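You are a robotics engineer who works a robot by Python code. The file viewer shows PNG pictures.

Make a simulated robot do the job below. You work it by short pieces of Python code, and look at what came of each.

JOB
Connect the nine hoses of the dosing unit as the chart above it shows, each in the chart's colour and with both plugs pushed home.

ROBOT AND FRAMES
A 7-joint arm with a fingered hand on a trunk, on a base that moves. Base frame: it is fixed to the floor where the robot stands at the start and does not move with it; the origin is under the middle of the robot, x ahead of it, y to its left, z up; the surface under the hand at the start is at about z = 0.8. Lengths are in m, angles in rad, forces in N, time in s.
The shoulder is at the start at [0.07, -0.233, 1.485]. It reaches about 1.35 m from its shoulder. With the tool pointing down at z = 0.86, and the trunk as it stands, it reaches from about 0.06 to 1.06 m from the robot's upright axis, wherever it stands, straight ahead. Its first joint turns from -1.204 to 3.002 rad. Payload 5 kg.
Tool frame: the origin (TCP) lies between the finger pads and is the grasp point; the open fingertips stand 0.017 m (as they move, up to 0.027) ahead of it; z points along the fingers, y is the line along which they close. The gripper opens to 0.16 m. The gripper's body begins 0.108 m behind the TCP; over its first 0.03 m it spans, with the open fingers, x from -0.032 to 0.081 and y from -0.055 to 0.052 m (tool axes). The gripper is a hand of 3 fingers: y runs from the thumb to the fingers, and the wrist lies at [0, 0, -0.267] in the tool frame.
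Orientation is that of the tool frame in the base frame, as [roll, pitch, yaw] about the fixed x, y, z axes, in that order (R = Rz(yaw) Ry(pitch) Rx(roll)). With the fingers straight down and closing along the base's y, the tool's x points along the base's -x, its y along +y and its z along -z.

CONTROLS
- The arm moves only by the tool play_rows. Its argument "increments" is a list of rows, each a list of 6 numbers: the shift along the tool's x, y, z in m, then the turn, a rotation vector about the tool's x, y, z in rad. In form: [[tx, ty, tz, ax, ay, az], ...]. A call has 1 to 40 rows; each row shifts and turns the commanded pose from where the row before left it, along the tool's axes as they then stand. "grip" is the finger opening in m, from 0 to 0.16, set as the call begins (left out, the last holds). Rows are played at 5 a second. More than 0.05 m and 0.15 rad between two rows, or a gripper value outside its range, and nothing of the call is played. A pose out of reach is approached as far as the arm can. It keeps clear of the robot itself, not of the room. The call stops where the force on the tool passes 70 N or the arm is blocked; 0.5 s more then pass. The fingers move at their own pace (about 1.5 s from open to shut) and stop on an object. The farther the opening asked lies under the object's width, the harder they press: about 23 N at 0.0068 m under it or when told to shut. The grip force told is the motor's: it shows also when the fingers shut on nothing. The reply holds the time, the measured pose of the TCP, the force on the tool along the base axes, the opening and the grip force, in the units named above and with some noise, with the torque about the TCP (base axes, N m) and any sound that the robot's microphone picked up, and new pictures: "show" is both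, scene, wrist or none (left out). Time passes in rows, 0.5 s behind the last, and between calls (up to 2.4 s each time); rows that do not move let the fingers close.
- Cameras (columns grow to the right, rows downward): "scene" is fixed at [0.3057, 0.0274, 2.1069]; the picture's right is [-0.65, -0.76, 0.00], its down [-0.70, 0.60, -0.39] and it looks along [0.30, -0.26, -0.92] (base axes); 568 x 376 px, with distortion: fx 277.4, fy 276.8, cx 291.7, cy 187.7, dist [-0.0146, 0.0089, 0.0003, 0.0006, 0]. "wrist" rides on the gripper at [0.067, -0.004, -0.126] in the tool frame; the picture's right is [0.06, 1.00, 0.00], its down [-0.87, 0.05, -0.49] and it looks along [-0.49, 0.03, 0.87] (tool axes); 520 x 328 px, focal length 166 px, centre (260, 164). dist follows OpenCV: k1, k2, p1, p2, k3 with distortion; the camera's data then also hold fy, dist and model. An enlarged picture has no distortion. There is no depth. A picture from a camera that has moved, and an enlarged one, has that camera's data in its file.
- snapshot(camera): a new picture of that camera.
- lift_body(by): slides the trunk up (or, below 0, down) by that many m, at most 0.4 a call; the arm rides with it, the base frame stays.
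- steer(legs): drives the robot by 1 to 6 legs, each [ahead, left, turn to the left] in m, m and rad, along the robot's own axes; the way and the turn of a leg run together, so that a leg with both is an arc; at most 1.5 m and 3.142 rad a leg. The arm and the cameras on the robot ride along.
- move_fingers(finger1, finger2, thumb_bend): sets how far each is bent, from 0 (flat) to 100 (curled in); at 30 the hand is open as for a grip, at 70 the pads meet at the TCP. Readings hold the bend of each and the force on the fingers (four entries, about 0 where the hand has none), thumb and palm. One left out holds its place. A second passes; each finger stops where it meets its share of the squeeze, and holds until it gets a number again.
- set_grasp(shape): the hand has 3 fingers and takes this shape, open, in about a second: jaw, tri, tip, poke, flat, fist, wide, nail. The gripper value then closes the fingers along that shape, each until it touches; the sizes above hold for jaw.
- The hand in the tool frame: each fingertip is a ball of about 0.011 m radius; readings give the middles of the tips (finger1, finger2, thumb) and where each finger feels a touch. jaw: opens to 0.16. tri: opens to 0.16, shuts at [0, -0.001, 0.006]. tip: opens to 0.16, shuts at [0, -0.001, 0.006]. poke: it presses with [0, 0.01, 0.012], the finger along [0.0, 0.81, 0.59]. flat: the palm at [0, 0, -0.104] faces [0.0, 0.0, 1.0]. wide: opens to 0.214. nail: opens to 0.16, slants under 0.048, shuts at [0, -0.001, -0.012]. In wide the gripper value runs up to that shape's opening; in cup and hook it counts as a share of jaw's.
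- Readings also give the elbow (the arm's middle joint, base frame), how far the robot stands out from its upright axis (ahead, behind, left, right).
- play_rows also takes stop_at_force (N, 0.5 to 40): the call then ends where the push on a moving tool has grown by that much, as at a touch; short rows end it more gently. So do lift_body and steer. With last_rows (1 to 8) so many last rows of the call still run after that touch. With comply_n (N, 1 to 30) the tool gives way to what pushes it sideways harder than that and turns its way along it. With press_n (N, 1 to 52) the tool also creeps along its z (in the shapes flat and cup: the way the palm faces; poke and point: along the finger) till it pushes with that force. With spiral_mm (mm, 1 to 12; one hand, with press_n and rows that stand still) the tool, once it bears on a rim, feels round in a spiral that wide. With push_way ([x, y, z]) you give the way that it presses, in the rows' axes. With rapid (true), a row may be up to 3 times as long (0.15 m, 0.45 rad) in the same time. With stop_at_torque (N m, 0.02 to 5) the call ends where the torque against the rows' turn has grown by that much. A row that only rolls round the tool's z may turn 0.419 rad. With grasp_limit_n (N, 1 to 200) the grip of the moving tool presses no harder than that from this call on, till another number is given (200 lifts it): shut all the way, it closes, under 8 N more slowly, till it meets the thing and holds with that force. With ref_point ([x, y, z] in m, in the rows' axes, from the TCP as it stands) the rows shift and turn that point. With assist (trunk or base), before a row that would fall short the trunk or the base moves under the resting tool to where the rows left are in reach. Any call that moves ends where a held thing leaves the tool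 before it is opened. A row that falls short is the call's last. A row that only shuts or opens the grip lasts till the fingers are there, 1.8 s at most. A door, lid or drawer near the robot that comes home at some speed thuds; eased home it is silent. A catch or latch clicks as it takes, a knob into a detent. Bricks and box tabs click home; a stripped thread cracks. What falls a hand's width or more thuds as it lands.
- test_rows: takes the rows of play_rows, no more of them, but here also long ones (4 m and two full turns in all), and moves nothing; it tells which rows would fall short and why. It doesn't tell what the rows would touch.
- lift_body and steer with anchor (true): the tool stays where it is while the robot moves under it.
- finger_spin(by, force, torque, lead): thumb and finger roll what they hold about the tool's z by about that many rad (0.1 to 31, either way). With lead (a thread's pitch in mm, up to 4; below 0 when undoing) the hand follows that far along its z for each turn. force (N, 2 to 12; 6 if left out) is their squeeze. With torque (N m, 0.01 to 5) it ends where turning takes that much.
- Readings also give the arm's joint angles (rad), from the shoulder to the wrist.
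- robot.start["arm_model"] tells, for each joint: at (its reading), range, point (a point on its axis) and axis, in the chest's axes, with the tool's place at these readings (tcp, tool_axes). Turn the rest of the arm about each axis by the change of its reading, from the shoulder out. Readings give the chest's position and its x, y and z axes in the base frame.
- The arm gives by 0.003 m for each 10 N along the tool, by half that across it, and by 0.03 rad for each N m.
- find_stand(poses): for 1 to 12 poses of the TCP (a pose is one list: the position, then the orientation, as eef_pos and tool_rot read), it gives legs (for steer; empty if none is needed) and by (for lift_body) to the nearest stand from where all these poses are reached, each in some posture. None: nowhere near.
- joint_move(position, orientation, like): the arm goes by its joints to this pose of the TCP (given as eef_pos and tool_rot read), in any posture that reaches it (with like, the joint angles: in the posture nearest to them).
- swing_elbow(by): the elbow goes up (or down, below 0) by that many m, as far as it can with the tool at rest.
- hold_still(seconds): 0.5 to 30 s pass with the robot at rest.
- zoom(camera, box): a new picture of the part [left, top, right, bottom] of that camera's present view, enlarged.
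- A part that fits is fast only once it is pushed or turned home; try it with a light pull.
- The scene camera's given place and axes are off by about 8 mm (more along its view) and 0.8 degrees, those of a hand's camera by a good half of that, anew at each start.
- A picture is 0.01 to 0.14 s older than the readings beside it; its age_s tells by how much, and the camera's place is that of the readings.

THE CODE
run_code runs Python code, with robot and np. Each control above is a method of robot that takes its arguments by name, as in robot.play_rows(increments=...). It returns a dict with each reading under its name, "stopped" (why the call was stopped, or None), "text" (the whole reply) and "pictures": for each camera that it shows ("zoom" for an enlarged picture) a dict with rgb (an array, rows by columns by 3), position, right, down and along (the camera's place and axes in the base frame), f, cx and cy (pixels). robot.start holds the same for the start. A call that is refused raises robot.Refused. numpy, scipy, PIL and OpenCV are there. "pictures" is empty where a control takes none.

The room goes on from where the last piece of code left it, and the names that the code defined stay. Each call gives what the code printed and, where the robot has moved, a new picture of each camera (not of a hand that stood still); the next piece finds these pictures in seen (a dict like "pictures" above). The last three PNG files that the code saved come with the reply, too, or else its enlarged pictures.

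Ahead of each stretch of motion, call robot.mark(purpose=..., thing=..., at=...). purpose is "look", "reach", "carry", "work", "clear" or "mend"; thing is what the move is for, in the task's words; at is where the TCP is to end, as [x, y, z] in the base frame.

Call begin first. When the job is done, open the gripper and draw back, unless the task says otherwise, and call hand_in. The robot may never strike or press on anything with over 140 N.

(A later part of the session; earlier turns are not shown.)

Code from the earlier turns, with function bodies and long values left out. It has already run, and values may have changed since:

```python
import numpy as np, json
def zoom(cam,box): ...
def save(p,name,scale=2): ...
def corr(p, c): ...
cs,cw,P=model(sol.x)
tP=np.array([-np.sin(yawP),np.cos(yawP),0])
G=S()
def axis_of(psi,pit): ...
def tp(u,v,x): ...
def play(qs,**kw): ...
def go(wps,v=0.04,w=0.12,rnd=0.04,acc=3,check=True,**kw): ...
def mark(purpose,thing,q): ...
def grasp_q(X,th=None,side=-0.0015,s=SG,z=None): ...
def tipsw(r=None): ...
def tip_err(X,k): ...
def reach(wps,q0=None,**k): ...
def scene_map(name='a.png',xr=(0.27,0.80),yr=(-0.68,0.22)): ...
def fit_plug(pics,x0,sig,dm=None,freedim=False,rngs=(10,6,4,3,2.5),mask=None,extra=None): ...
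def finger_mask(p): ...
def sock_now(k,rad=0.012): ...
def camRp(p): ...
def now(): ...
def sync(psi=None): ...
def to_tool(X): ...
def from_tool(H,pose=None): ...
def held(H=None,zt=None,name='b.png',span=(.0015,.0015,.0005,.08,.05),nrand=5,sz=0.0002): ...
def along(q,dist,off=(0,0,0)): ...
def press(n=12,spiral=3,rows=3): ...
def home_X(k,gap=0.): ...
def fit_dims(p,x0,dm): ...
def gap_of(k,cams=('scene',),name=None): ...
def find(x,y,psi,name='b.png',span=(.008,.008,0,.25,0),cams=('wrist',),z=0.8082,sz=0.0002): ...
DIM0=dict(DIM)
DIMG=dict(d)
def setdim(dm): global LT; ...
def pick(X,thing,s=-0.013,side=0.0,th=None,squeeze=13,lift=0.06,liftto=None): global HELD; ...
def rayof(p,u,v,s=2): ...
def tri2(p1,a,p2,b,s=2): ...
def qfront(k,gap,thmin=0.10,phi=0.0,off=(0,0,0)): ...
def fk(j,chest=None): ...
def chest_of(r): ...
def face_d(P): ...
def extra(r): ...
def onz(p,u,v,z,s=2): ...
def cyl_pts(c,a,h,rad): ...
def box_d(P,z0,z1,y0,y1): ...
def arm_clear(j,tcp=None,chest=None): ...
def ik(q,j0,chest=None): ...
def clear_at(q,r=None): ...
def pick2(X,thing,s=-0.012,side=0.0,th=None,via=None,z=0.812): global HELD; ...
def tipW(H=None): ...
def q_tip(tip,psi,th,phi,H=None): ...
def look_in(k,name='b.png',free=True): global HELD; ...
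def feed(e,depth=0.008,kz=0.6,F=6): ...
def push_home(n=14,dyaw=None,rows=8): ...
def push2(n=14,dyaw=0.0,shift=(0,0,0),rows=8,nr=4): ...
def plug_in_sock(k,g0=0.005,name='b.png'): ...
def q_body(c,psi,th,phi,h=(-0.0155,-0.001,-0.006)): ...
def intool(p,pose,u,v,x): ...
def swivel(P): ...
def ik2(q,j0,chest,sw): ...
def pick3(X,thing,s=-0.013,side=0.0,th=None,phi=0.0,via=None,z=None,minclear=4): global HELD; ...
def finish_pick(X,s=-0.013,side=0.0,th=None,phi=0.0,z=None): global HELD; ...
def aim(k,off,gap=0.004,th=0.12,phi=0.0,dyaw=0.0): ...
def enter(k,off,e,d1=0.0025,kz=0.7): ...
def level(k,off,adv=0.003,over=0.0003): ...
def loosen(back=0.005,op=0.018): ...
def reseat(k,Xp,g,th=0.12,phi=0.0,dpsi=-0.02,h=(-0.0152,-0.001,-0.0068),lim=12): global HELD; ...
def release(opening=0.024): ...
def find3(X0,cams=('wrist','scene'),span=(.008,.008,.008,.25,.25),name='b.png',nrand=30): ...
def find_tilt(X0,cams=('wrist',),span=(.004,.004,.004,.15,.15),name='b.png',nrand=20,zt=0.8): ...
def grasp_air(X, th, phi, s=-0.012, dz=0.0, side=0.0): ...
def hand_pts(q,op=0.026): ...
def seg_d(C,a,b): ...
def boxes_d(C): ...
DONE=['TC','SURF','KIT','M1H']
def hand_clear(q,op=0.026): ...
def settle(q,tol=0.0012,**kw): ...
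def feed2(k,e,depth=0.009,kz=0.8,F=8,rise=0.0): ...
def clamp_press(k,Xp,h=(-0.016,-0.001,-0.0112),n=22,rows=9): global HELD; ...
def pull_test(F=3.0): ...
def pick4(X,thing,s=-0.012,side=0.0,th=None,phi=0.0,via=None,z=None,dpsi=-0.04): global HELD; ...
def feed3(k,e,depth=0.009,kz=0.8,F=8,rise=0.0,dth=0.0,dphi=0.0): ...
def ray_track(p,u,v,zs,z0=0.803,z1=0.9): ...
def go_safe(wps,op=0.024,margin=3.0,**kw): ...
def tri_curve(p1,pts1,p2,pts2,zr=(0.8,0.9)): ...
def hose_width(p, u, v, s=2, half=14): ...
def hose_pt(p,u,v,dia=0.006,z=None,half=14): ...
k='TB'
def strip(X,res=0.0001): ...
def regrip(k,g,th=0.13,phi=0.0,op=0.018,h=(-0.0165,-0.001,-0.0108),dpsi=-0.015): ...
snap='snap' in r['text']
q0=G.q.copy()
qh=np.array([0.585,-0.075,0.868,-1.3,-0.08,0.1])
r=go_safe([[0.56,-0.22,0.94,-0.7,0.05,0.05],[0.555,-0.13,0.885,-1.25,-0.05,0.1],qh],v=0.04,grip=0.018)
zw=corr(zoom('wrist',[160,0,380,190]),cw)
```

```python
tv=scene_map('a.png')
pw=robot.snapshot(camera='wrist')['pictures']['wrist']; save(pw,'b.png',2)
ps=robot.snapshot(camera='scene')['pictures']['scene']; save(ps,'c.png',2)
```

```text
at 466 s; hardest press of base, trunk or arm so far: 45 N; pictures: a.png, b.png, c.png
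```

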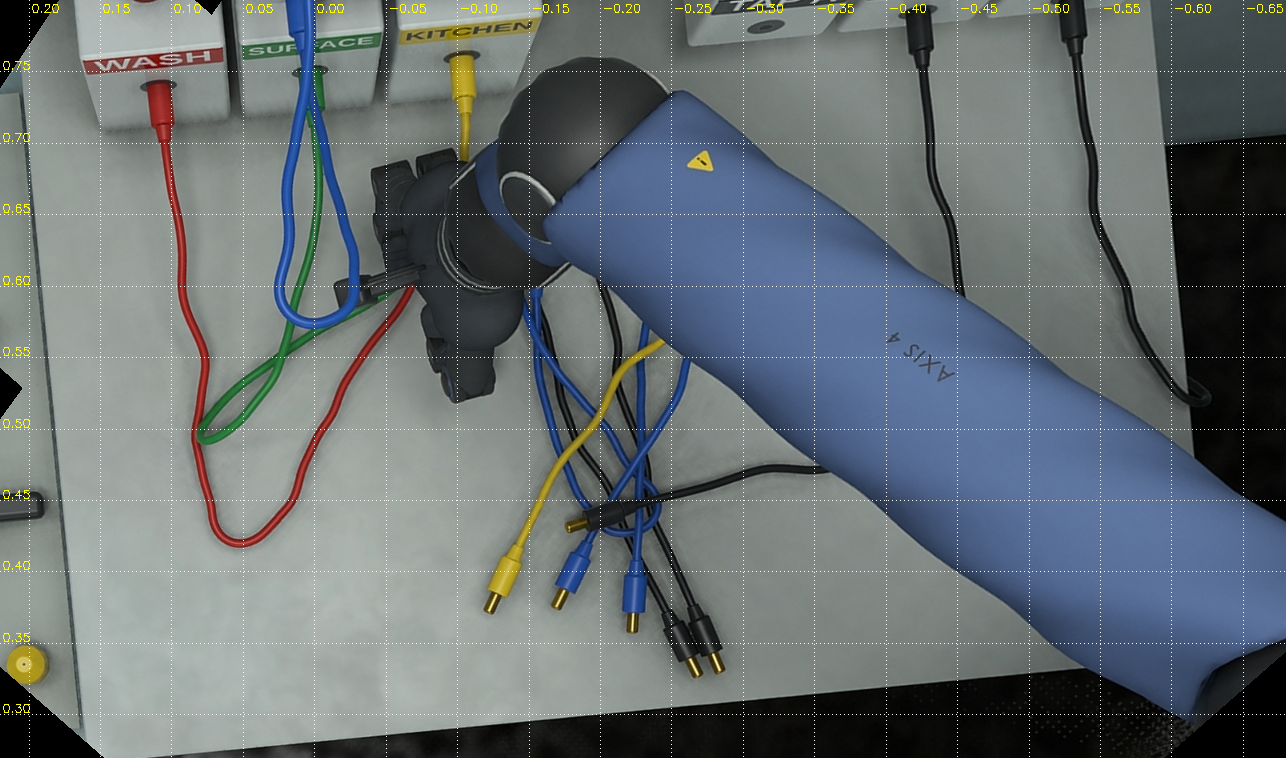

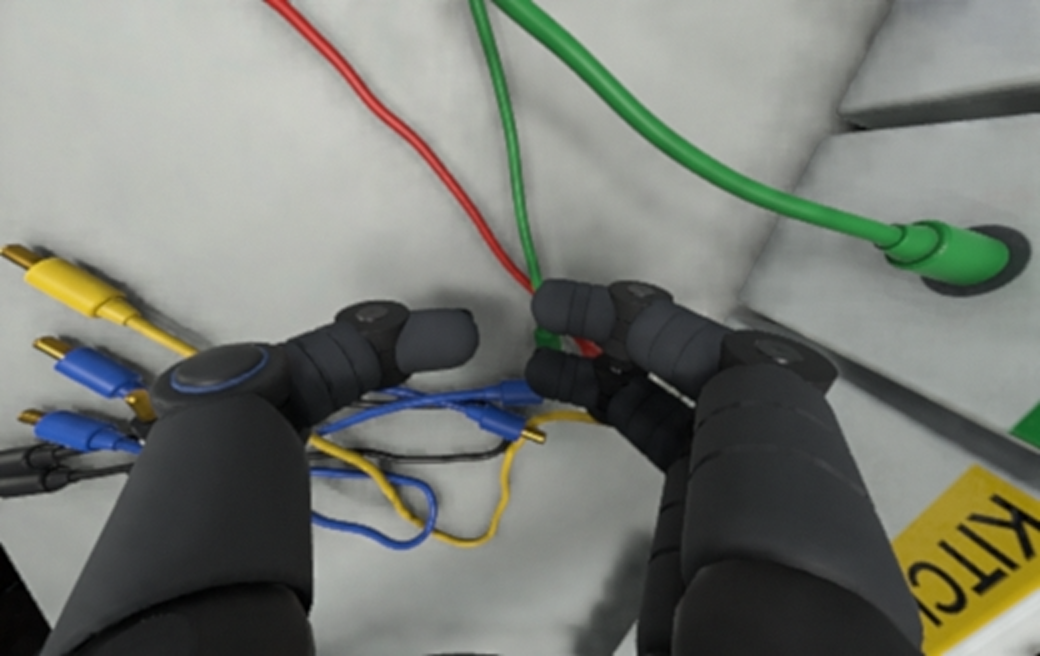

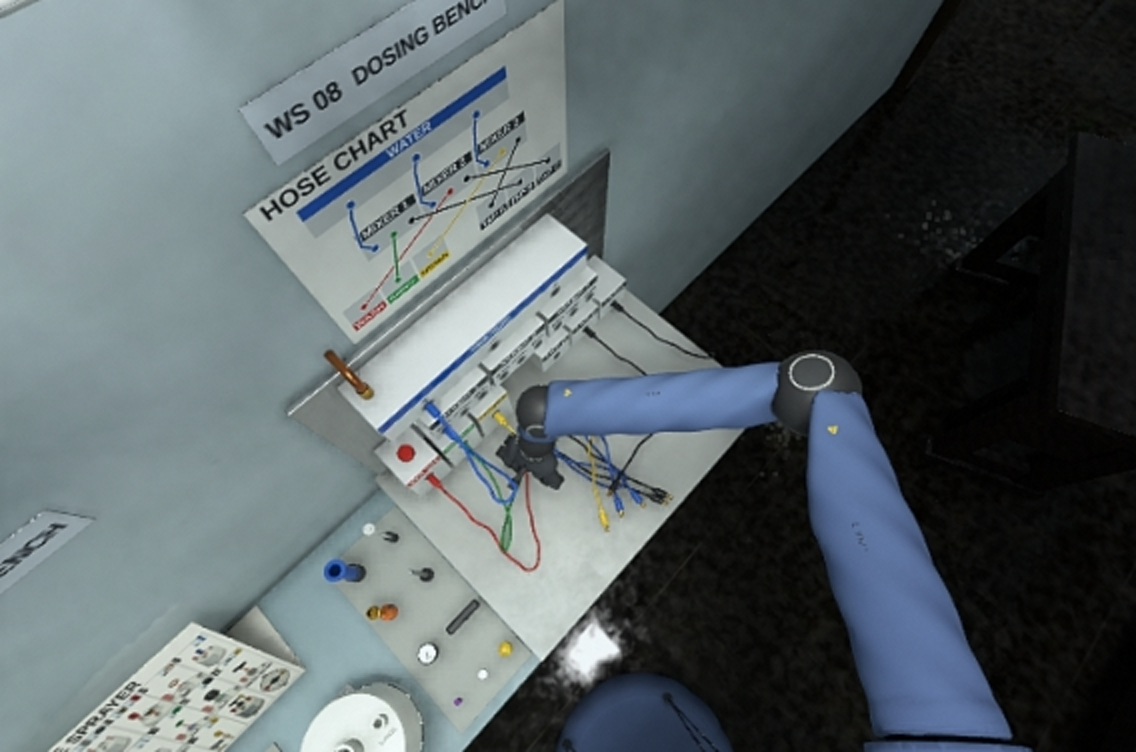

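```python
sync()
gq=np.array([0.590,-0.042,0.816,-1.25,-0.08,0.1])
print({**clear_at(gq),**hand_clear(gq,0.018)})
mark('reach','green hose',gq)
r=go([gq+[0,0,0.032,0,0,0],gq+[0,0,0.016,0,0,0]],v=0.015,w=0.1,rnd=0.012,acc=2); extra(r); sync()
pw=robot.snapshot(camera='wrist')['pictures']['wrist']; save(pw,'b.png',2)
pz=zoom('wrist',[200,80,340,200]); save(pz,'c.png',2)
tipsw()
```

```text
{'j5': np.float64(84.1), 'fore': np.float64(115.8), 'l56': np.float64(109.8), 'j6': np.float64(94.5), 'l7': np.float64(112.1), 'unit': 58.9, 'table': 2.4, 'rods': 208.9, 'plug SURF': 30.1}
t 467.0 pos [0.5915, -0.0427, 0.8203] F [-0.1, 0.3, 1.4] open 0.0178 ff 0.0 stop None j [1.25, 0.665, -1.801, 1.468, -0.99, -0.182, 1.995]
   pinch [ 0.5907 -0.044   0.8322 -1.2476 -0.0814  0.0983] off mm [ 0.7 -2.   0.2] rot mrad [0.8 2.1 2.5]
  F [-0.1, 0.3, 1.4] forces [0.0, 0.1, 0.1] ff 0.0 tips [[0.0149, 0.0198, -0.0109], [-0.0152, 0.0193, -0.0119], [-0.0001, -0.0216, -0.0137]] 
  world [[0.6046, -0.0236, 0.8343], [0.6138, -0.0522, 0.8328], [0.5702, -0.0511, 0.8318]] touch [] t 467.0
at 467 s; hardest press of base, trunk or arm so far: 45 N; pictures: scene, wrist, b.png, c.png
```

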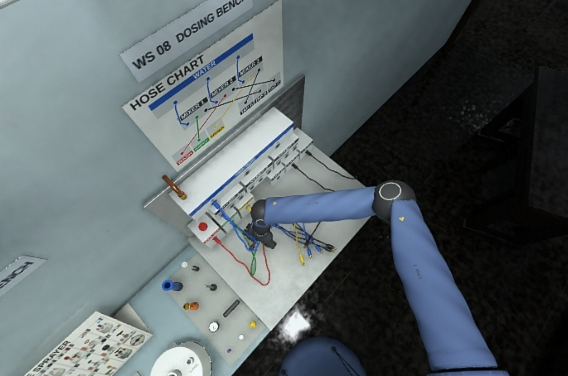

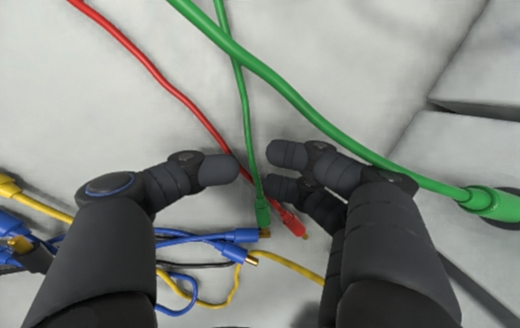

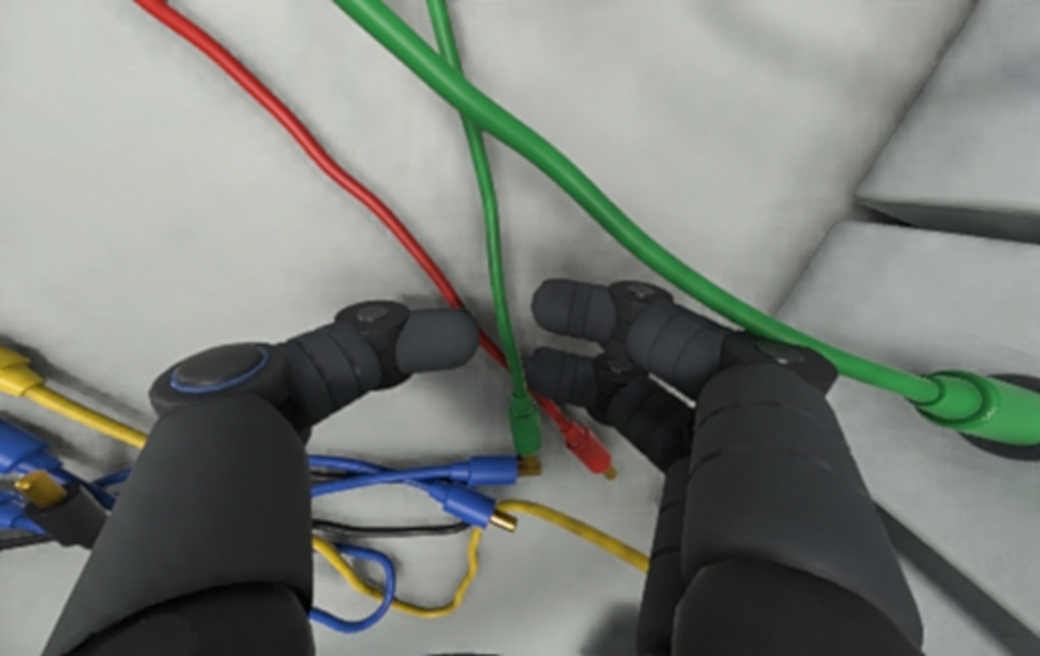

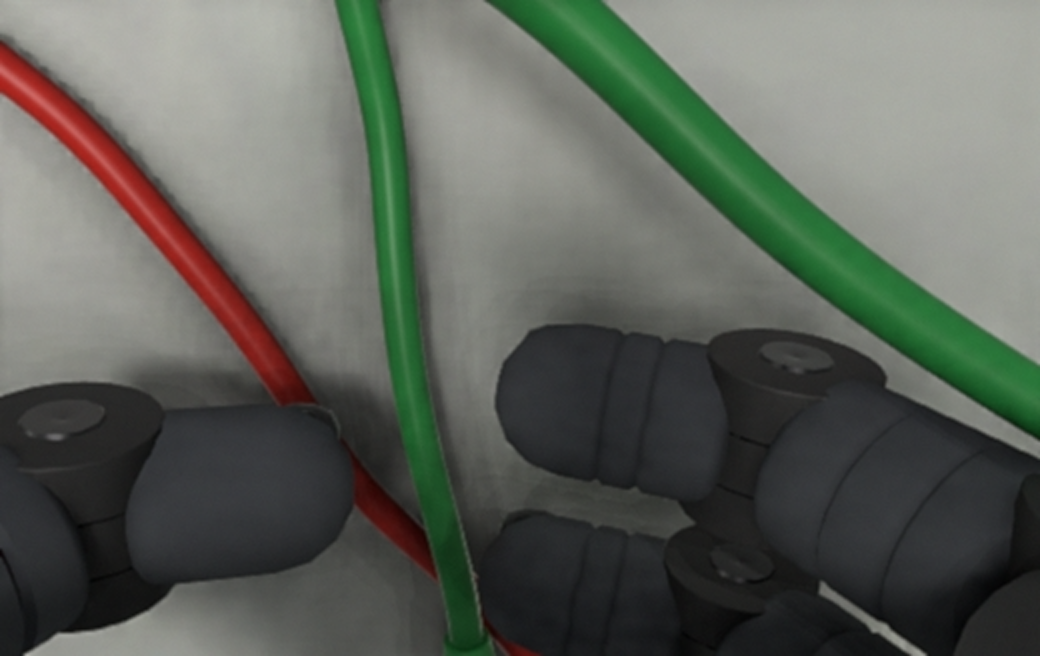

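```python
pc=corr(pz,cw)
for (u,v) in [(388,150),(400,300),(420,420),(445,530)]:
    try: print(hose_pt(pc,u//2,v//2,dia=0.0055,half=20).round(4))
    except Exception as e: print(e)
for (u,v) in [(100,130),(200,260)]:
    print('red dia',hose_pt(pc,u//2,v//2,z=0.803,half=20), onz(pc,u,v,0.803).round(4))
print(onz(pc,380,495,0.803).round(4))
```

```text
[ 0.549  -0.0014  0.8437]
[ 0.5494 -0.0121  0.824 ]
[ 0.546  -0.0314  0.7717]
[ 0.5553 -0.0237  0.8332]
red dia 0.0011573418828908118 [ 0.5328 -0.0174  0.803 ]
red dia 0.005738283524417381 [ 0.5509 -0.0305  0.803 ]
[ 0.5908 -0.0596  0.803 ]
at 467 s; hardest press of base, trunk or arm so far: 45 N; pictures: none, as the robot has not moved
```

```python
im=pz['rgb'].astype(float)
def run_of(mask,v,u0):
    row=mask[v]; idx=np.where(row)[0]; 
    i=idx[np.argmin(abs(idx-u0))]; a=i; b=i
    while row[a-1]: a-=1
    while row[b+1]: b+=1
    return a-0.5,b+0.5
gm=(im[...,1]-0.5*(im[...,0]+im[...,2]))>22
rm=(im[...,0]-0.5*(im[...,1]+im[...,2]))>35
def hp(mask,v,u0,dia=None,z=None):
    a,b=run_of(mask,v,u0); a2,b2=run_of(mask,v+8,u0); a1,b1=run_of(mask,v-8,u0)
    o,dA=rayof(pc,a,v,1); _,dB=rayof(pc,b,v,1); _,d=rayof(pc,(a+b)/2,v,1); _,d1=rayof(pc,(a1+b1)/2,v-8,1); _,d2=rayof(pc,(a2+b2)/2,v+8,1)
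    N=np.cross(d1,d2); N/=np.linalg.norm(N); ang=abs((dB-dA)@N)
    return (ang*(z-o[2])/d[2]) if z else (o+d*dia/ang).round(4)
print([round(hp(rm,v,u,z=0.803)*1000,2) for v,u in[(60,45),(90,70),(120,95),(150,115),(170,130)]])
for v,u in[(30,183),(60,192),(100,196),(140,200),(180,205),(220,215),(260,222),(290,228)]: print(v,hp(gm,v,u,dia=0.0055),hp(gm,v,u,dia=0.006))
```

```text
[np.float64(5.78), np.float64(5.66), np.float64(5.79), np.float64(5.91), np.float64(5.79)]
30 [0.5655 0.006  0.8125] [0.5657 0.0058 0.8003]
60 [ 0.5695 -0.0007  0.811 ] [ 0.57   -0.0015  0.7987]
100 [ 0.5745 -0.0105  0.8102] [ 0.5755 -0.0122  0.7979]
140 [ 0.5789 -0.0203  0.8144] [ 0.5803 -0.0229  0.8025]
180 [ 0.5848 -0.0319  0.8125] [ 0.5867 -0.0355  0.8004]
220 [ 0.5907 -0.0421  0.8167] [ 0.5932 -0.0467  0.805 ]
260 [ 0.6021 -0.0599  0.805 ] [ 0.6056 -0.0661  0.7922]
290 [ 0.6139 -0.0783  0.7915] [ 0.6185 -0.0861  0.7775]
at 467 s; hardest press of base, trunk or arm so far: 45 N; pictures: none, as the robot has not moved
```

```python
sync()
gq=np.array([0.5835,-0.0295,0.8135,-1.2,-0.06,0.0])
mark('reach','green hose',gq)
r=go([gq+[0.001,-0.002,0.011,0,0,0],gq],v=0.006,acc=1,rnd=0.004,stop_at_force=2.5,check=False,grip=0.014); extra(r); tipsw(); sync(); print(G.q)
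pz=zoom('wrist',[200,80,340,200]); save(pz,'c.png',2)
```

```text
t 468.8 pos [0.5842, -0.0339, 0.8047] F [-0.8, -1.3, 2.3] open 0.0135 ff 0.1 stop stopped in row 5: the force on the tool changed by as much as was asked; the commanded pose now lies on the row's line, as far along as the tool got j [1.25, 0.593, -1.819, 1.388, -1.073, -0.136, 1.976]
   pinch [ 0.5844 -0.0346  0.8167 -1.2028 -0.061   0.0026] off mm [0. 0. 0.] rot mrad [0. 0. 0.]
  F [-0.8, -1.3, 2.3] forces [0.1, 0.0, 0.2] ff 0.1 tips [[0.0153, 0.0166, -0.011], [-0.0146, 0.018, -0.0109], [-0.0003, -0.0192, -0.0127]] 
  world [[0.5944, -0.0143, 0.8167], [0.6065, -0.0416, 0.8147], [0.5666, -0.0418, 0.8173]] touch [] t 468.8
[ 0.5843 -0.0328  0.8169 -1.202  -0.0605  0.0041]
at 469 s; hardest press of base, trunk or arm so far: 45 N; pictures: scene, wrist, c.png
```

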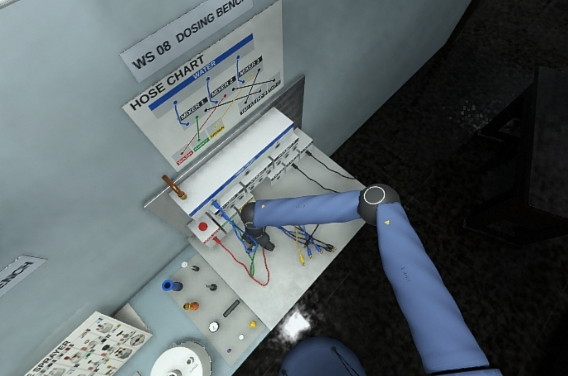

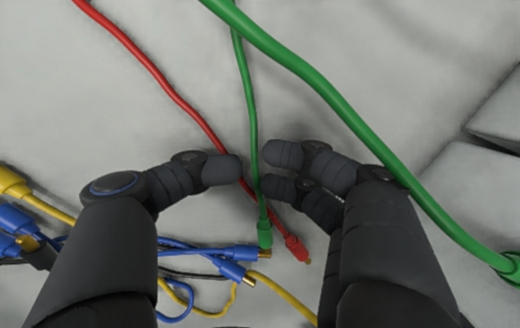

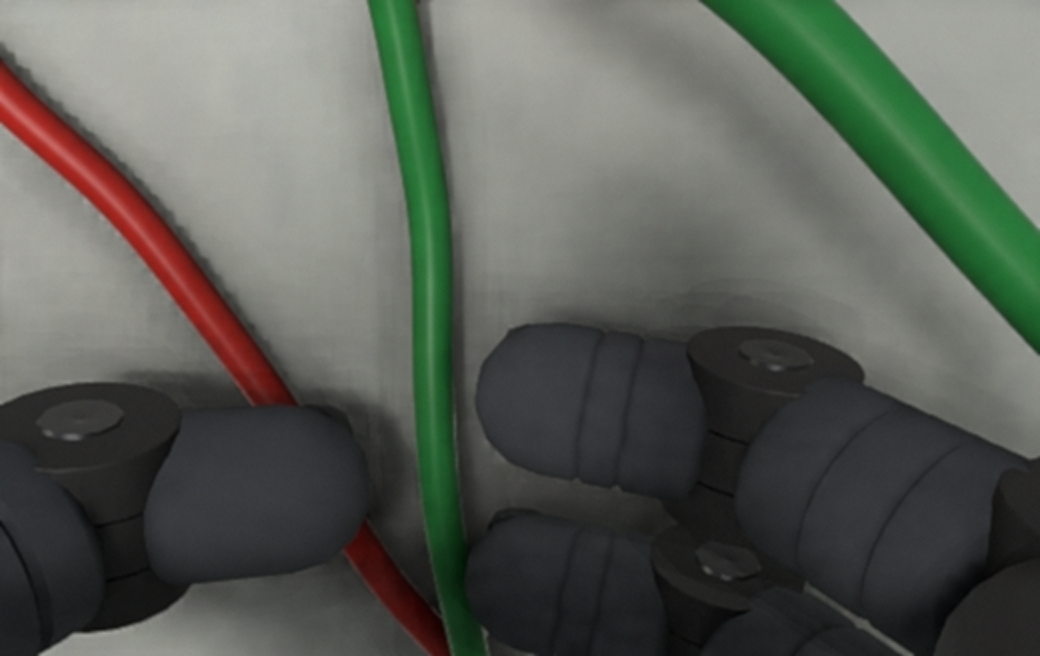

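```python
sync()
q0=G.q.copy()
gq=q0.copy(); gq[:2]+=np.array([-0.4,0.915])*0.012+np.array([0.93,0.36])*0.0012; gq[2]=0.8115; gq[3]=-1.17; gq[4]=-0.04
mid=gq.copy(); mid[2]=0.8175
r=play(np.array([q0+(mid-q0)*0.35+[0,0,0.001,0,0,0],q0+(mid-q0)*0.8+[0,0,0.0005,0,0,0],mid+[0,0,-0.002,0,0,0],gq+[0,0,0.0015,0,0,0],gq]),stop_at_force=3.5,grip=0.0095); extra(r); tipsw(); sync(); print(G.q)
pz=zoom('wrist',[200,80,340,200]); save(pz,'c.png',2)
```

```text
t 470.3 pos [0.5796, -0.0214, 0.8037] F [-0.3, -1.5, 2.1] open 0.0096 ff 0.1 stop stopped in row 5: the force on the tool changed by as much as was asked; the commanded pose now lies on the row's line, as far along as the tool got j [1.25, 0.574, -1.822, 1.396, -1.086, -0.162, 1.976]
   pinch [ 0.5798 -0.0218  0.8157 -1.1736 -0.04   -0.0004] off mm [0. 0. 0.] rot mrad [0. 0. 0.]
  F [-0.3, -1.5, 2.1] forces [0.0, 0.0, 0.1] ff 0.1 tips [[0.0155, 0.0158, -0.0105], [-0.0149, 0.0146, -0.0107], [0.0004, -0.0172, -0.012]] 
  world [[0.5883, -0.0014, 0.8148], [0.599, -0.0299, 0.8138], [0.5638, -0.0281, 0.8157]] touch [] t 470.3
[ 0.5795 -0.0197  0.8161 -1.1711 -0.0412 -0.0005]
at 470 s; hardest press of base, trunk or arm so far: 45 N; pictures: scene, wrist, c.png
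```

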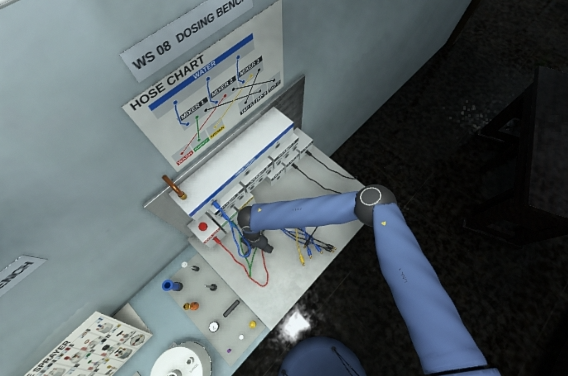

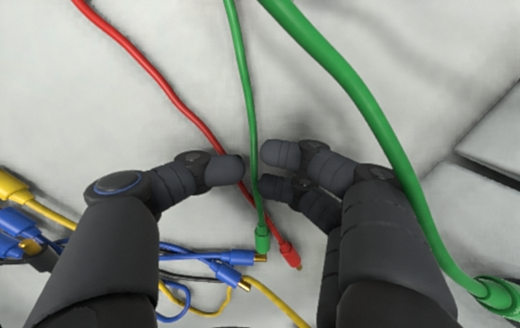

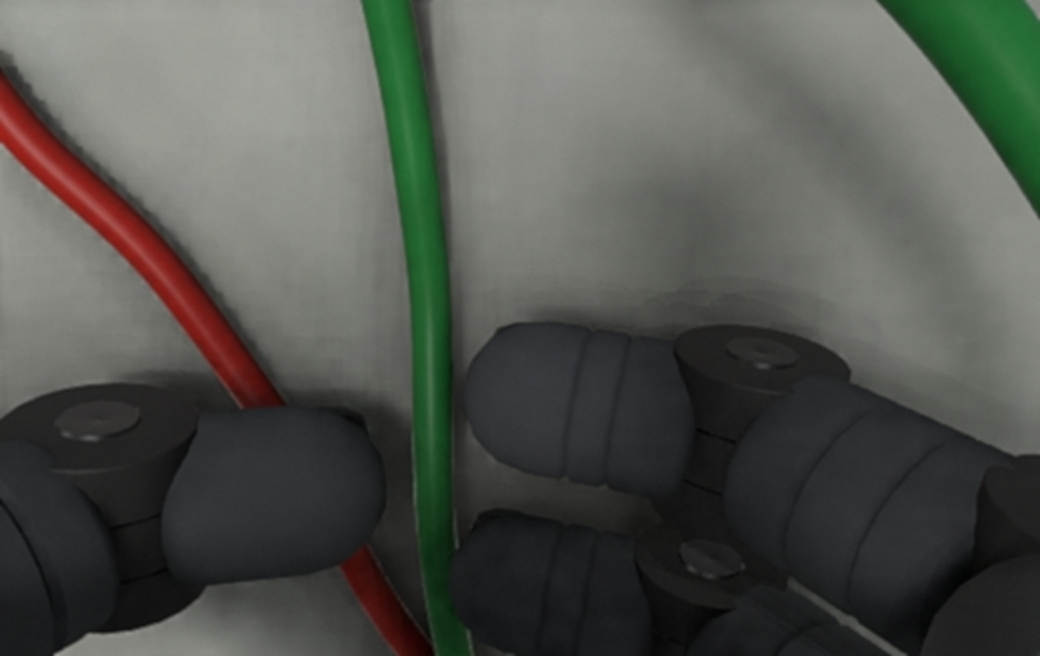

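```python
pc=corr(pz,cw); im=pz['rgb'].astype(float)
gm=(im[...,1]-0.5*(im[...,0]+im[...,2]))>18
rm=(im[...,0]-0.5*(im[...,1]+im[...,2]))>25
pT,RT=now()
for v,u in[(60,15),(100,48),(140,85),(190,122),(300,190),(315,198)]:
    a,b=run_of(rm,v,u); P=onz(pc,(a+b)/2,v,0.803,1); print('red',P.round(4),(RT.T@(P-pT)*1000).round(1), round(hp(rm,v,u,z=0.803)*1000,2))
for v,u in[(30,197),(80,207),(130,214),(180,216),(230,216),(260,218),(318,225)]:
    for dia in(0.0052,0.0058):
        P=hp(gm,v,u,dia=dia); print('green',dia,P,(RT.T@(P-pT)*1000).round(1))
print(DIM0,DIMG)
print(G.last['text'])
```

```text
red [ 0.5126 -0.0008  0.803 ] [ 42.9 -54.2   2.9] 4.75
red [ 0.5237 -0.0065  0.803 ] [ 33.3 -46.2   2.5] 5.95
red [ 0.5365 -0.0123  0.803 ] [ 23.  -36.7   2. ] 5.79
red [ 0.5508 -0.0219  0.803 ] [  8.6 -27.2   1.4] 5.66
red [ 0.5843 -0.0491  0.803 ] [-29.5  -7.   -0.1] 5.52
red [ 0.5897 -0.0533  0.803 ] [-35.5  -3.6  -0.4] 4.96
green 0.0052 [0.5536 0.0286 0.8178] [ 54.6  -5.  -11.5]
green 0.0058 [0.5532 0.0276 0.8052] [53.3 -5.8  1.1]
green 0.0052 [0.5598 0.0192 0.8139] [43.4 -3.  -8.1]
green 0.0058 [0.56   0.0171 0.8009] [40.8 -3.6  4.9]
green 0.0052 [0.5663 0.0093 0.8151] [31.8 -0.8 -9.7]
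green 0.0058 [0.5673 0.006  0.8022] [27.8 -1.2  3. ]
green 0.0052 [ 0.5731 -0.0042  0.81  ] [16.5  0.2 -5.3]
green 0.0058 [ 0.5749 -0.0091  0.7965] [10.7 -0.1  8. ]
green 0.0052 [ 0.5798 -0.018   0.8101] [ 1.2  1.  -6. ]
green 0.0058 [ 0.5824 -0.0244  0.7966] [-6.3  0.9  7.2]
green 0.0052 [ 0.5868 -0.0327  0.7997] [-15.5   1.7   3.7]
green 0.0058 [ 0.5902 -0.0408  0.785 ] [-24.9   1.7  18.1]
green 0.0052 [ 0.5982 -0.0499  0.8037] [-35.6   5.5  -1.1]
green 0.0058 [ 0.6029 -0.0599  0.7895] [-47.2   6.   12.6]
{'rp': 0.0039, 'lp': 0.014, 'rb': 0.0079, 'lb': 0.0256, 'rc1': 0.0055, 'rc2': 0.0043, 'lc': 0.0093} {'rp': 0.004, 'lp': 0.013, 'rb': 0.0081, 'lb': np.float64(0.025593783309215377), 'rc1': np.float64(0.005664955810152428), 'rc2': np.float64(0.004259351103128749), 'lc': np.float64(0.009637140355783147)}
time: 470.3
eef_pos: [0.5796, -0.0214, 0.8037]
tool_rot: [3.142, -0.04, 1.968]
wrist_force: [-0.3, -1.5, 2.1]
moment: [0.07, 0.0, -0.01]
opening: 0.0096
finger_force: 0.1
shape: nail
bend: [72.0, 73.0, 59.0]
finger forces: [0.0, 0.0, 0.0, 0.0, 0.1, 0.0]
fingertips: [[0.0155, 0.0158, -0.0105], [-0.0149, 0.0146, -0.0107], [0.0004, -0.0172, -0.012]]
joint angles: [1.25, 0.574, -1.822, 1.396, -1.086, -0.162, 1.976]
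elbow: [0.3303, -0.3164, 1.362]
joints allow a turn about the tool's z of: [1.222, -5.236]
trunk travel left (down, up): [-0.916, 0.024]
robot x, y, heading: [-0.2045, 0.1974, -0.005]
stands out: [0.873, 0.28, 0.28, 0.608]
chest position: [-0.1941, 0.1905, 1.5263]
chest axes: [[1.0, -0.0059, -0.0049], [0.006, 1.0, 0.0039], [0.0049, -0.0039, 1.0]]
hardest press of base, trunk or arm so far: 45 N
stopped in row 5: the force on the tool changed by as much as was asked; the commanded pose now lies on the row's line, as far along as the tool got
at 470 s; hardest press of base, trunk or arm so far: 45 N; pictures: none, as the robot has not moved
```

```python
r=robot.play_rows(increments=[[0,0.001,-0.002,0,0,0],[0,0.004,0,0,0,0],[0,0.002,0.001,0,0,0],[0,0,0.003,0,0,0],[0,0,0.002,0,0,0],[0,0,0,0,0,0]]); G.last=r; tipsw(); extra(r); sync(); print(G.q)
pz=zoom('wrist',[200,80,340,200]); save(pz,'c.png',2)
```

```text
F [-5.1, -3.5, 11.3] forces [0.0, 0.0, 0.0] ff 0.2 tips [[0.0149, 0.0149, -0.011], [-0.0149, 0.0146, -0.0107], [0.0, -0.0177, -0.0135]] 
  world [[0.5929, 0.0005, 0.8142], [0.6043, -0.027, 0.8127], [0.5688, -0.0261, 0.8163]] touch [] t 471.7
[ 0.5851 -0.0178  0.8157 -1.168  -0.0365 -0.0046]
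at 472 s; hardest press of base, trunk or arm so far: 45 N; pictures: scene, wrist, c.png
```

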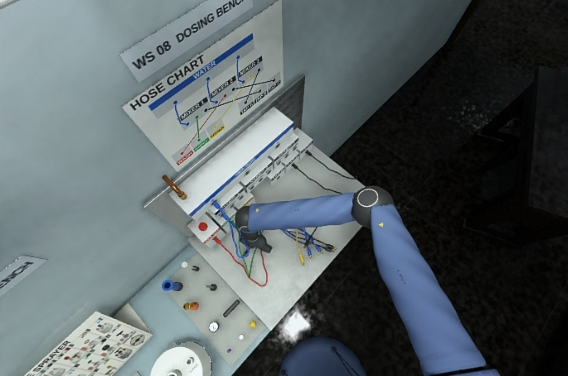

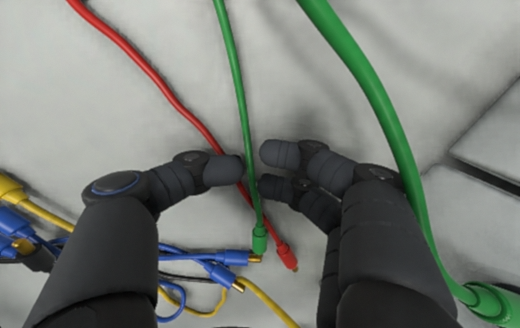

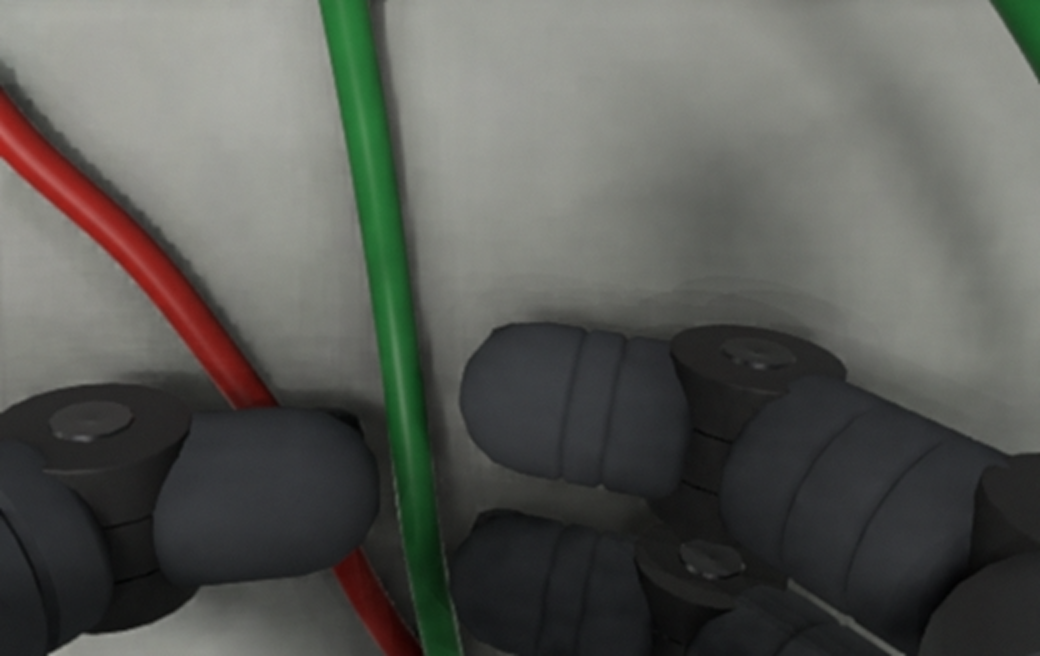

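```python
mark('mend','red hose',G.q+np.array([-0.023,-0.01,0,0,0,0]))
r=robot.play_rows(increments=[[0,-0.002,-0.0022,0,0,0],[0,-0.005,0,0,0,0],[0,-0.007,0,0,0,0],[0,-0.007,0,0,0,0],[0,-0.004,0,0,0,0]],grip=0.022,press_n=2); G.last=r; tipsw(); extra(r); sync(); print(G.q)
pz=zoom('wrist',[200,80,340,200]); save(pz,'c.png',2)
```

```text
F [1.7, -0.1, 4.3] forces [0.0, 0.1, 0.1] ff 0.1 tips [[0.0157, 0.0216, -0.0119], [-0.0152, 0.0206, -0.012], [0.0005, -0.0241, -0.0126]] 
  world [[0.5775, -0.0043, 0.8164], [0.5886, -0.0331, 0.8153], [0.5413, -0.036, 0.8167]] touch [] t 473.2
[ 0.5639 -0.0256  0.8163 -1.1706 -0.0407 -0.0016]
at 473 s; hardest press of base, trunk or arm so far: 45 N; pictures: scene, wrist, c.png
```

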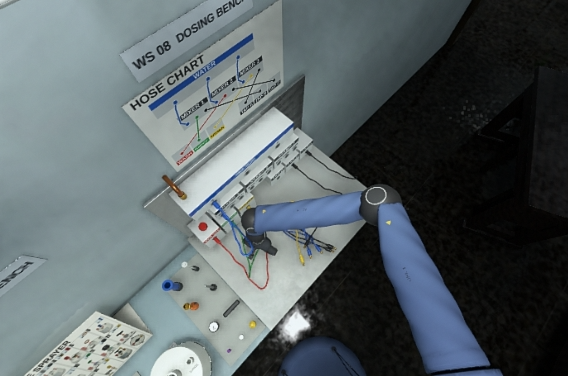

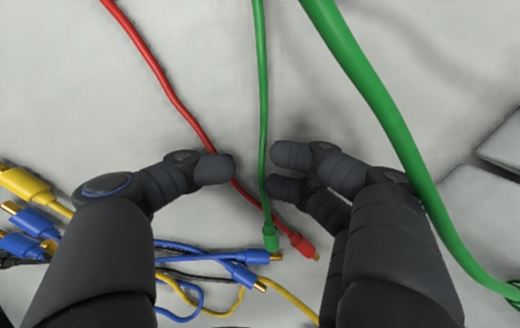

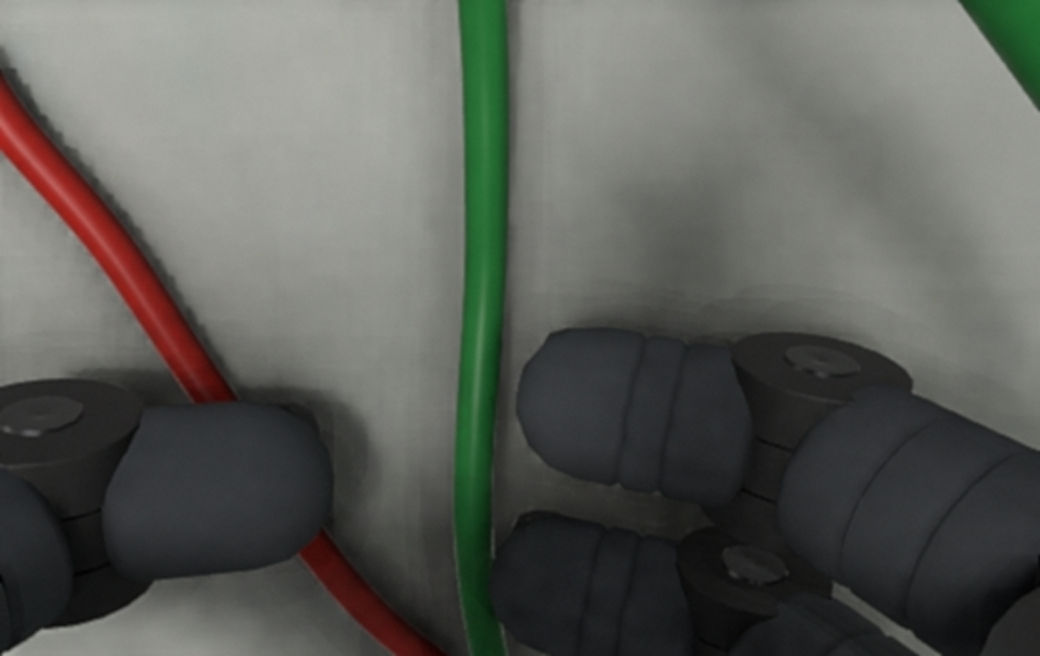

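```python
mark('reach','green hose',G.q+np.array([0.011,0.005,-0.004,0,0,0]))
r=robot.play_rows(increments=[[0,0,-0.004,0,0,0],[0,0,-0.002,0,0,0],[0,0,0,0,0,0]]); G.last=r
r=robot.play_rows(increments=[[0.001,0.004,0,0,0,0],[0.002,0.006,0,0,0,0],[0.001,0.003,0.002,0,0,0]],grip=0.012); G.last=r; tipsw(); extra(r); sync(); print(G.q)
pz=zoom('wrist',[200,80,340,200]); save(pz,'c.png',2)
pc=corr(pz,cw); im=pz['rgb'].astype(float)
gm=(im[...,1]-0.5*(im[...,0]+im[...,2]))>18
rm=(im[...,0]-0.5*(im[...,1]+im[...,2]))>25
pT,RT=now()
for v,u in[(140,40),(180,60),(300,130),(315,140)]:
    try:
        a,b=run_of(rm,v,u); P=onz(pc,(a+b)/2,v,0.803,1); print('red',P.round(4),(RT.T@(P-pT)*1000).round(1))
    except Exception as e: print(e)
for v,u in[(80,207),(130,214),(180,216),(230,216),(260,218)]:
    P=hp(gm,v,u,dia=0.0054); print('green',P,(RT.T@(P-pT)*1000).round(1))
```

```text
F [-1.8, -0.5, 0.3] forces [0.0, 0.1, 0.0] ff 0.0 tips [[0.0157, 0.0146, -0.0127], [-0.0154, 0.0159, -0.0124], [-0.0008, -0.0184, -0.0144]] 
  world [[0.5808, 0.0003, 0.82], [0.5941, -0.0278, 0.8185], [0.5569, -0.0279, 0.821]] touch [] t 475.1
[ 0.5744 -0.0181  0.8208 -1.1675 -0.0367  0.0016]
red [ 0.534  -0.0111  0.803 ] [ 21.7 -34.4   6.6]
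red [ 0.5448 -0.0194  0.803 ] [  9.8 -27.7   6.2]
red [ 0.5808 -0.0508  0.803 ] [-33.2  -7.    4.6]
red [ 0.5867 -0.0551  0.803 ] [-39.5  -3.2   4.4]
green [0.5527 0.0192 0.8153] [42.6 -5.3 -4.9]
green [0.5589 0.0068 0.8099] [28.6 -4.5 -0. ]
green [ 0.5656 -0.006   0.8099] [14.2 -3.4 -0.5]
green [ 0.5747 -0.0234  0.8029] [-5.6 -1.8  5.7]
green [ 0.5806 -0.0351  0.7996] [-18.8  -1.    8.6]
at 475 s; hardest press of base, trunk or arm so far: 45 N; pictures: scene, wrist, c.png
```

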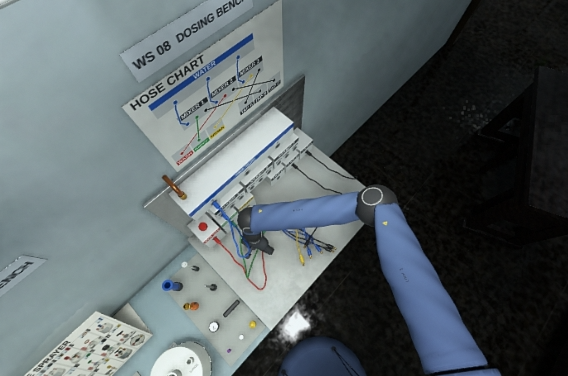

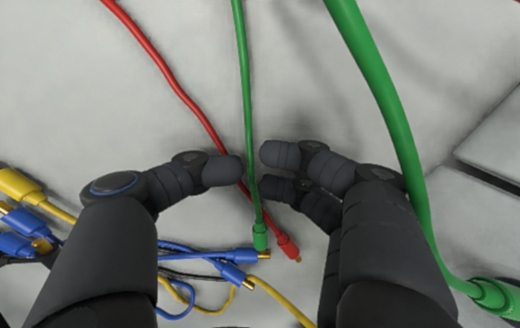

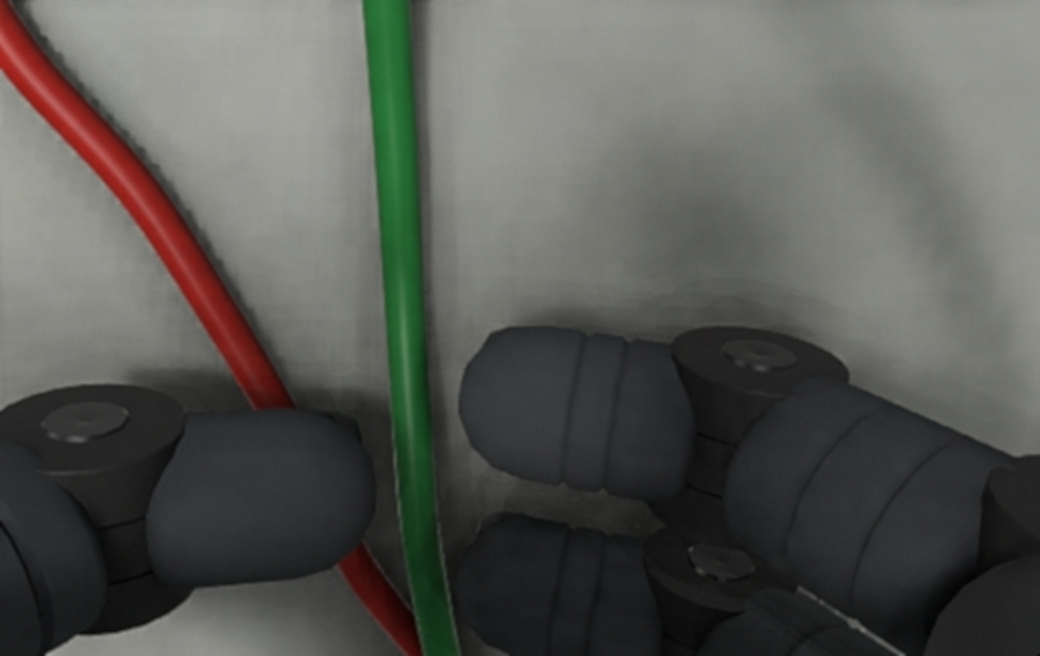

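```python
pz=zoom('wrist',[205,195,335,277]); save(pz,'c.png',2)
pw=robot.snapshot(camera='wrist')['pictures']['wrist']; pwc=corr(pw,cw)
print(onz(pwc,261,238,0.808,1),onz(pwc,288,247,0.808,1),onz(pwc,245,256,0.808,1),onz(pwc,234,274,0.808,1))
```

```text
[ 0.6225 -0.0975  0.808 ] [ 0.6564 -0.097   0.808 ] [ 0.6197 -0.1334  0.808 ] [ 0.6222 -0.1726  0.808 ]
at 475 s; hardest press of base, trunk or arm so far: 45 N; pictures: c.png
```

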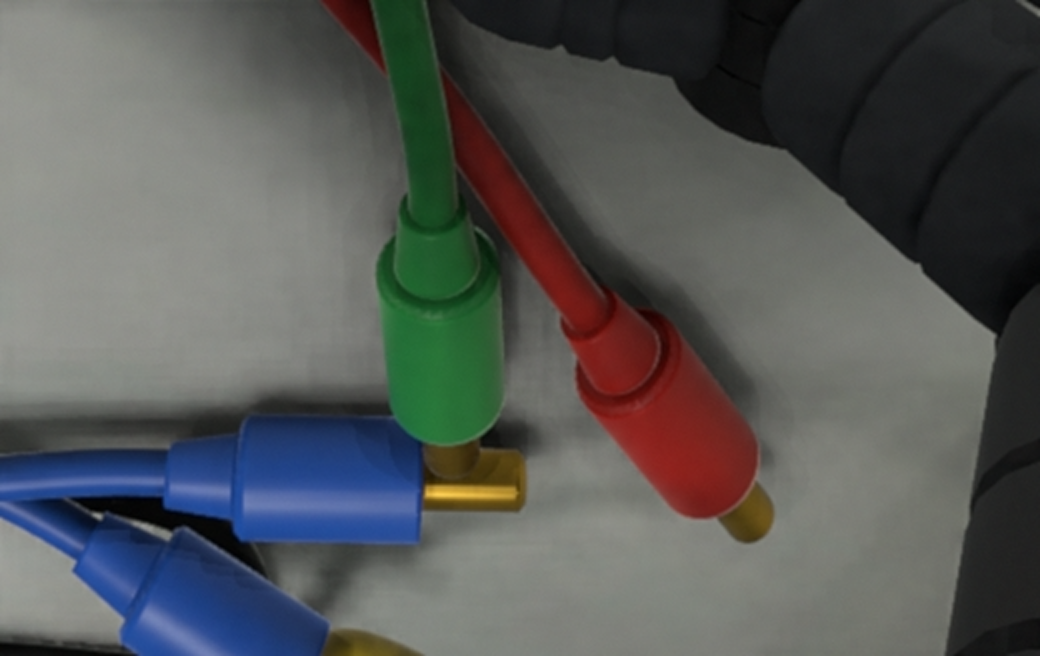

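```python
XG,_=find(0.6225,-0.0975,-1.1,name='b.png',span=(.003,.003,0,.15,0))
setdim(DIM0)
XR,_=find(0.6564,-0.097,-0.6,name='c.png',span=(.003,.003,0,.15,0))
XB,_=find(0.6197,-0.1334,0.3,name='a.png',span=(.003,.003,0,.15,0))
setdim(DIMG)
pc=corr(pz,cw)
redp=[onz(pc,u,v,z) for (u,v,z) in [(350,10,0.803),(420,90,0.803),(480,160,0.804),(540,245,0.806),(590,315,0.808)]]
print(np.round(redp,4))
def plug_caps(X):
    a=axis_of(X[3],X[4]); c=X[:3]
    return [(c-a*0.009,c+a*0.009,0.0085),(c-a*0.021,c-a*0.013,0.0053),(c+a*0.013,c+a*0.025,0.004)]
def hose_caps(P,r=0.003): return [(np.array(a),np.array(b),r) for a,b in zip(P[:-1],P[1:])]
def obst_clear(q,op,caps):
    C,rr=hand_pts(q,op); return min((seg_d(C,a,b)-rr-r).min() for a,b,r in caps),(C[:,2]-rr-0.8).min()
caps=plug_caps(XR)+plug_caps(XB)+hose_caps([[0.5448,-0.0194,0.803]]+redp)
res=[]
for s in(-0.016,-0.012,-0.006,0):
  for phi in(-0.1,0,0.1,0.2,0.3):
    for th in(-0.15,0,0.15):
      for dp in(-0.3,-0.15,0,0.15):
        for z in np.arange(0.811,0.826,0.001):
            q=grasp_q(XG,th=th or 1e-6,side=0,s=s,z=z); q[5]=phi; q[3]+=dp
            a,b=obst_clear(q,0.020,caps)
            if a>-0.0007 and b>-0.0007: 
                C,rr=hand_pts(q,0.016); res.append((round(z,3),s,phi,th,dp,C[[0,18,36],2].round(4))); break
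res.sort(key=lambda t:t[0]); 
for t in res[:25]: print(t)
```

```text
plug [ 0.6205 -0.0953  0.8082 -1.0517  0.0096] score 0.93
plug [ 0.6562 -0.0958  0.8083 -0.5495  0.0264] score 0.85
plug [ 0.6197 -0.13    0.8084  0.5081  0.042 ] score 0.54
[[ 0.5879 -0.0557  0.803 ]
 [ 0.6011 -0.0631  0.803 ]
 [ 0.6127 -0.0693  0.804 ]
 [ 0.6257 -0.0773  0.806 ]
 [ 0.6368 -0.0838  0.808 ]]
(np.float64(0.817), -0.016, 0.2, 0.15, -0.3, array([0.813 , 0.8188, 0.8232]))
(np.float64(0.817), -0.016, 0.2, 0.15, 0.15, array([0.813 , 0.8188, 0.8232]))
(np.float64(0.818), -0.016, 0.2, 0.15, -0.15, array([0.814 , 0.8198, 0.8242]))
(np.float64(0.818), -0.016, 0.2, 0.15, 0, array([0.814 , 0.8198, 0.8242]))
(np.float64(0.818), -0.016, 0.3, 0, -0.3, array([0.8121, 0.8239, 0.8239]))
(np.float64(0.818), -0.016, 0.3, 0, -0.15, array([0.8121, 0.8239, 0.8239]))
(np.float64(0.818), -0.016, 0.3, 0, 0, array([0.8121, 0.8239, 0.8239]))
(np.float64(0.818), -0.016, 0.3, 0, 0.15, array([0.8121, 0.8239, 0.8239]))
(np.float64(0.818), -0.016, 0.3, 0.15, -0.3, array([0.8121, 0.8218, 0.8261]))
(np.float64(0.818), -0.016, 0.3, 0.15, -0.15, array([0.8121, 0.8218, 0.8261]))
(np.float64(0.818), -0.016, 0.3, 0.15, 0, array([0.8121, 0.8218, 0.8261]))
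(np.float64(0.818), -0.016, 0.3, 0.15, 0.15, array([0.8121, 0.8218, 0.8261]))
(np.float64(0.818), -0.012, 0.2, 0.15, -0.3, array([0.814 , 0.8198, 0.8242]))
(np.float64(0.818), -0.012, 0.2, 0.15, 0.15, array([0.814 , 0.8198, 0.8242]))
(np.float64(0.818), -0.012, 0.3, 0, -0.3, array([0.8121, 0.8239, 0.8239]))
(np.float64(0.818), -0.012, 0.3, 0, 0.15, array([0.8121, 0.8239, 0.8239]))
(np.float64(0.818), -0.012, 0.3, 0.15, -0.3, array([0.8121, 0.8218, 0.8261]))
(np.float64(0.818), -0.012, 0.3, 0.15, -0.15, array([0.8121, 0.8218, 0.8261]))
(np.float64(0.818), -0.012, 0.3, 0.15, 0, array([0.8121, 0.8218, 0.8261]))
(np.float64(0.818), -0.012, 0.3, 0.15, 0.15, array([0.8121, 0.8218, 0.8261]))
(np.float64(0.818), -0.006, 0.2, 0.15, -0.3, array([0.814 , 0.8198, 0.8242]))
(np.float64(0.818), -0.006, 0.3, 0, -0.3, array([0.8121, 0.8239, 0.8239]))
(np.float64(0.818), -0.006, 0.3, 0.15, -0.3, array([0.8121, 0.8218, 0.8261]))
(np.float64(0.818), -0.006, 0.3, 0.15, -0.15, array([0.8121, 0.8218, 0.8261]))
(np.float64(0.818), -0.006, 0.3, 0.15, 0, array([0.8121, 0.8218, 0.8261]))
at 475 s; hardest press of base, trunk or arm so far: 45 N; pictures: b.png, c.png, a.png
```

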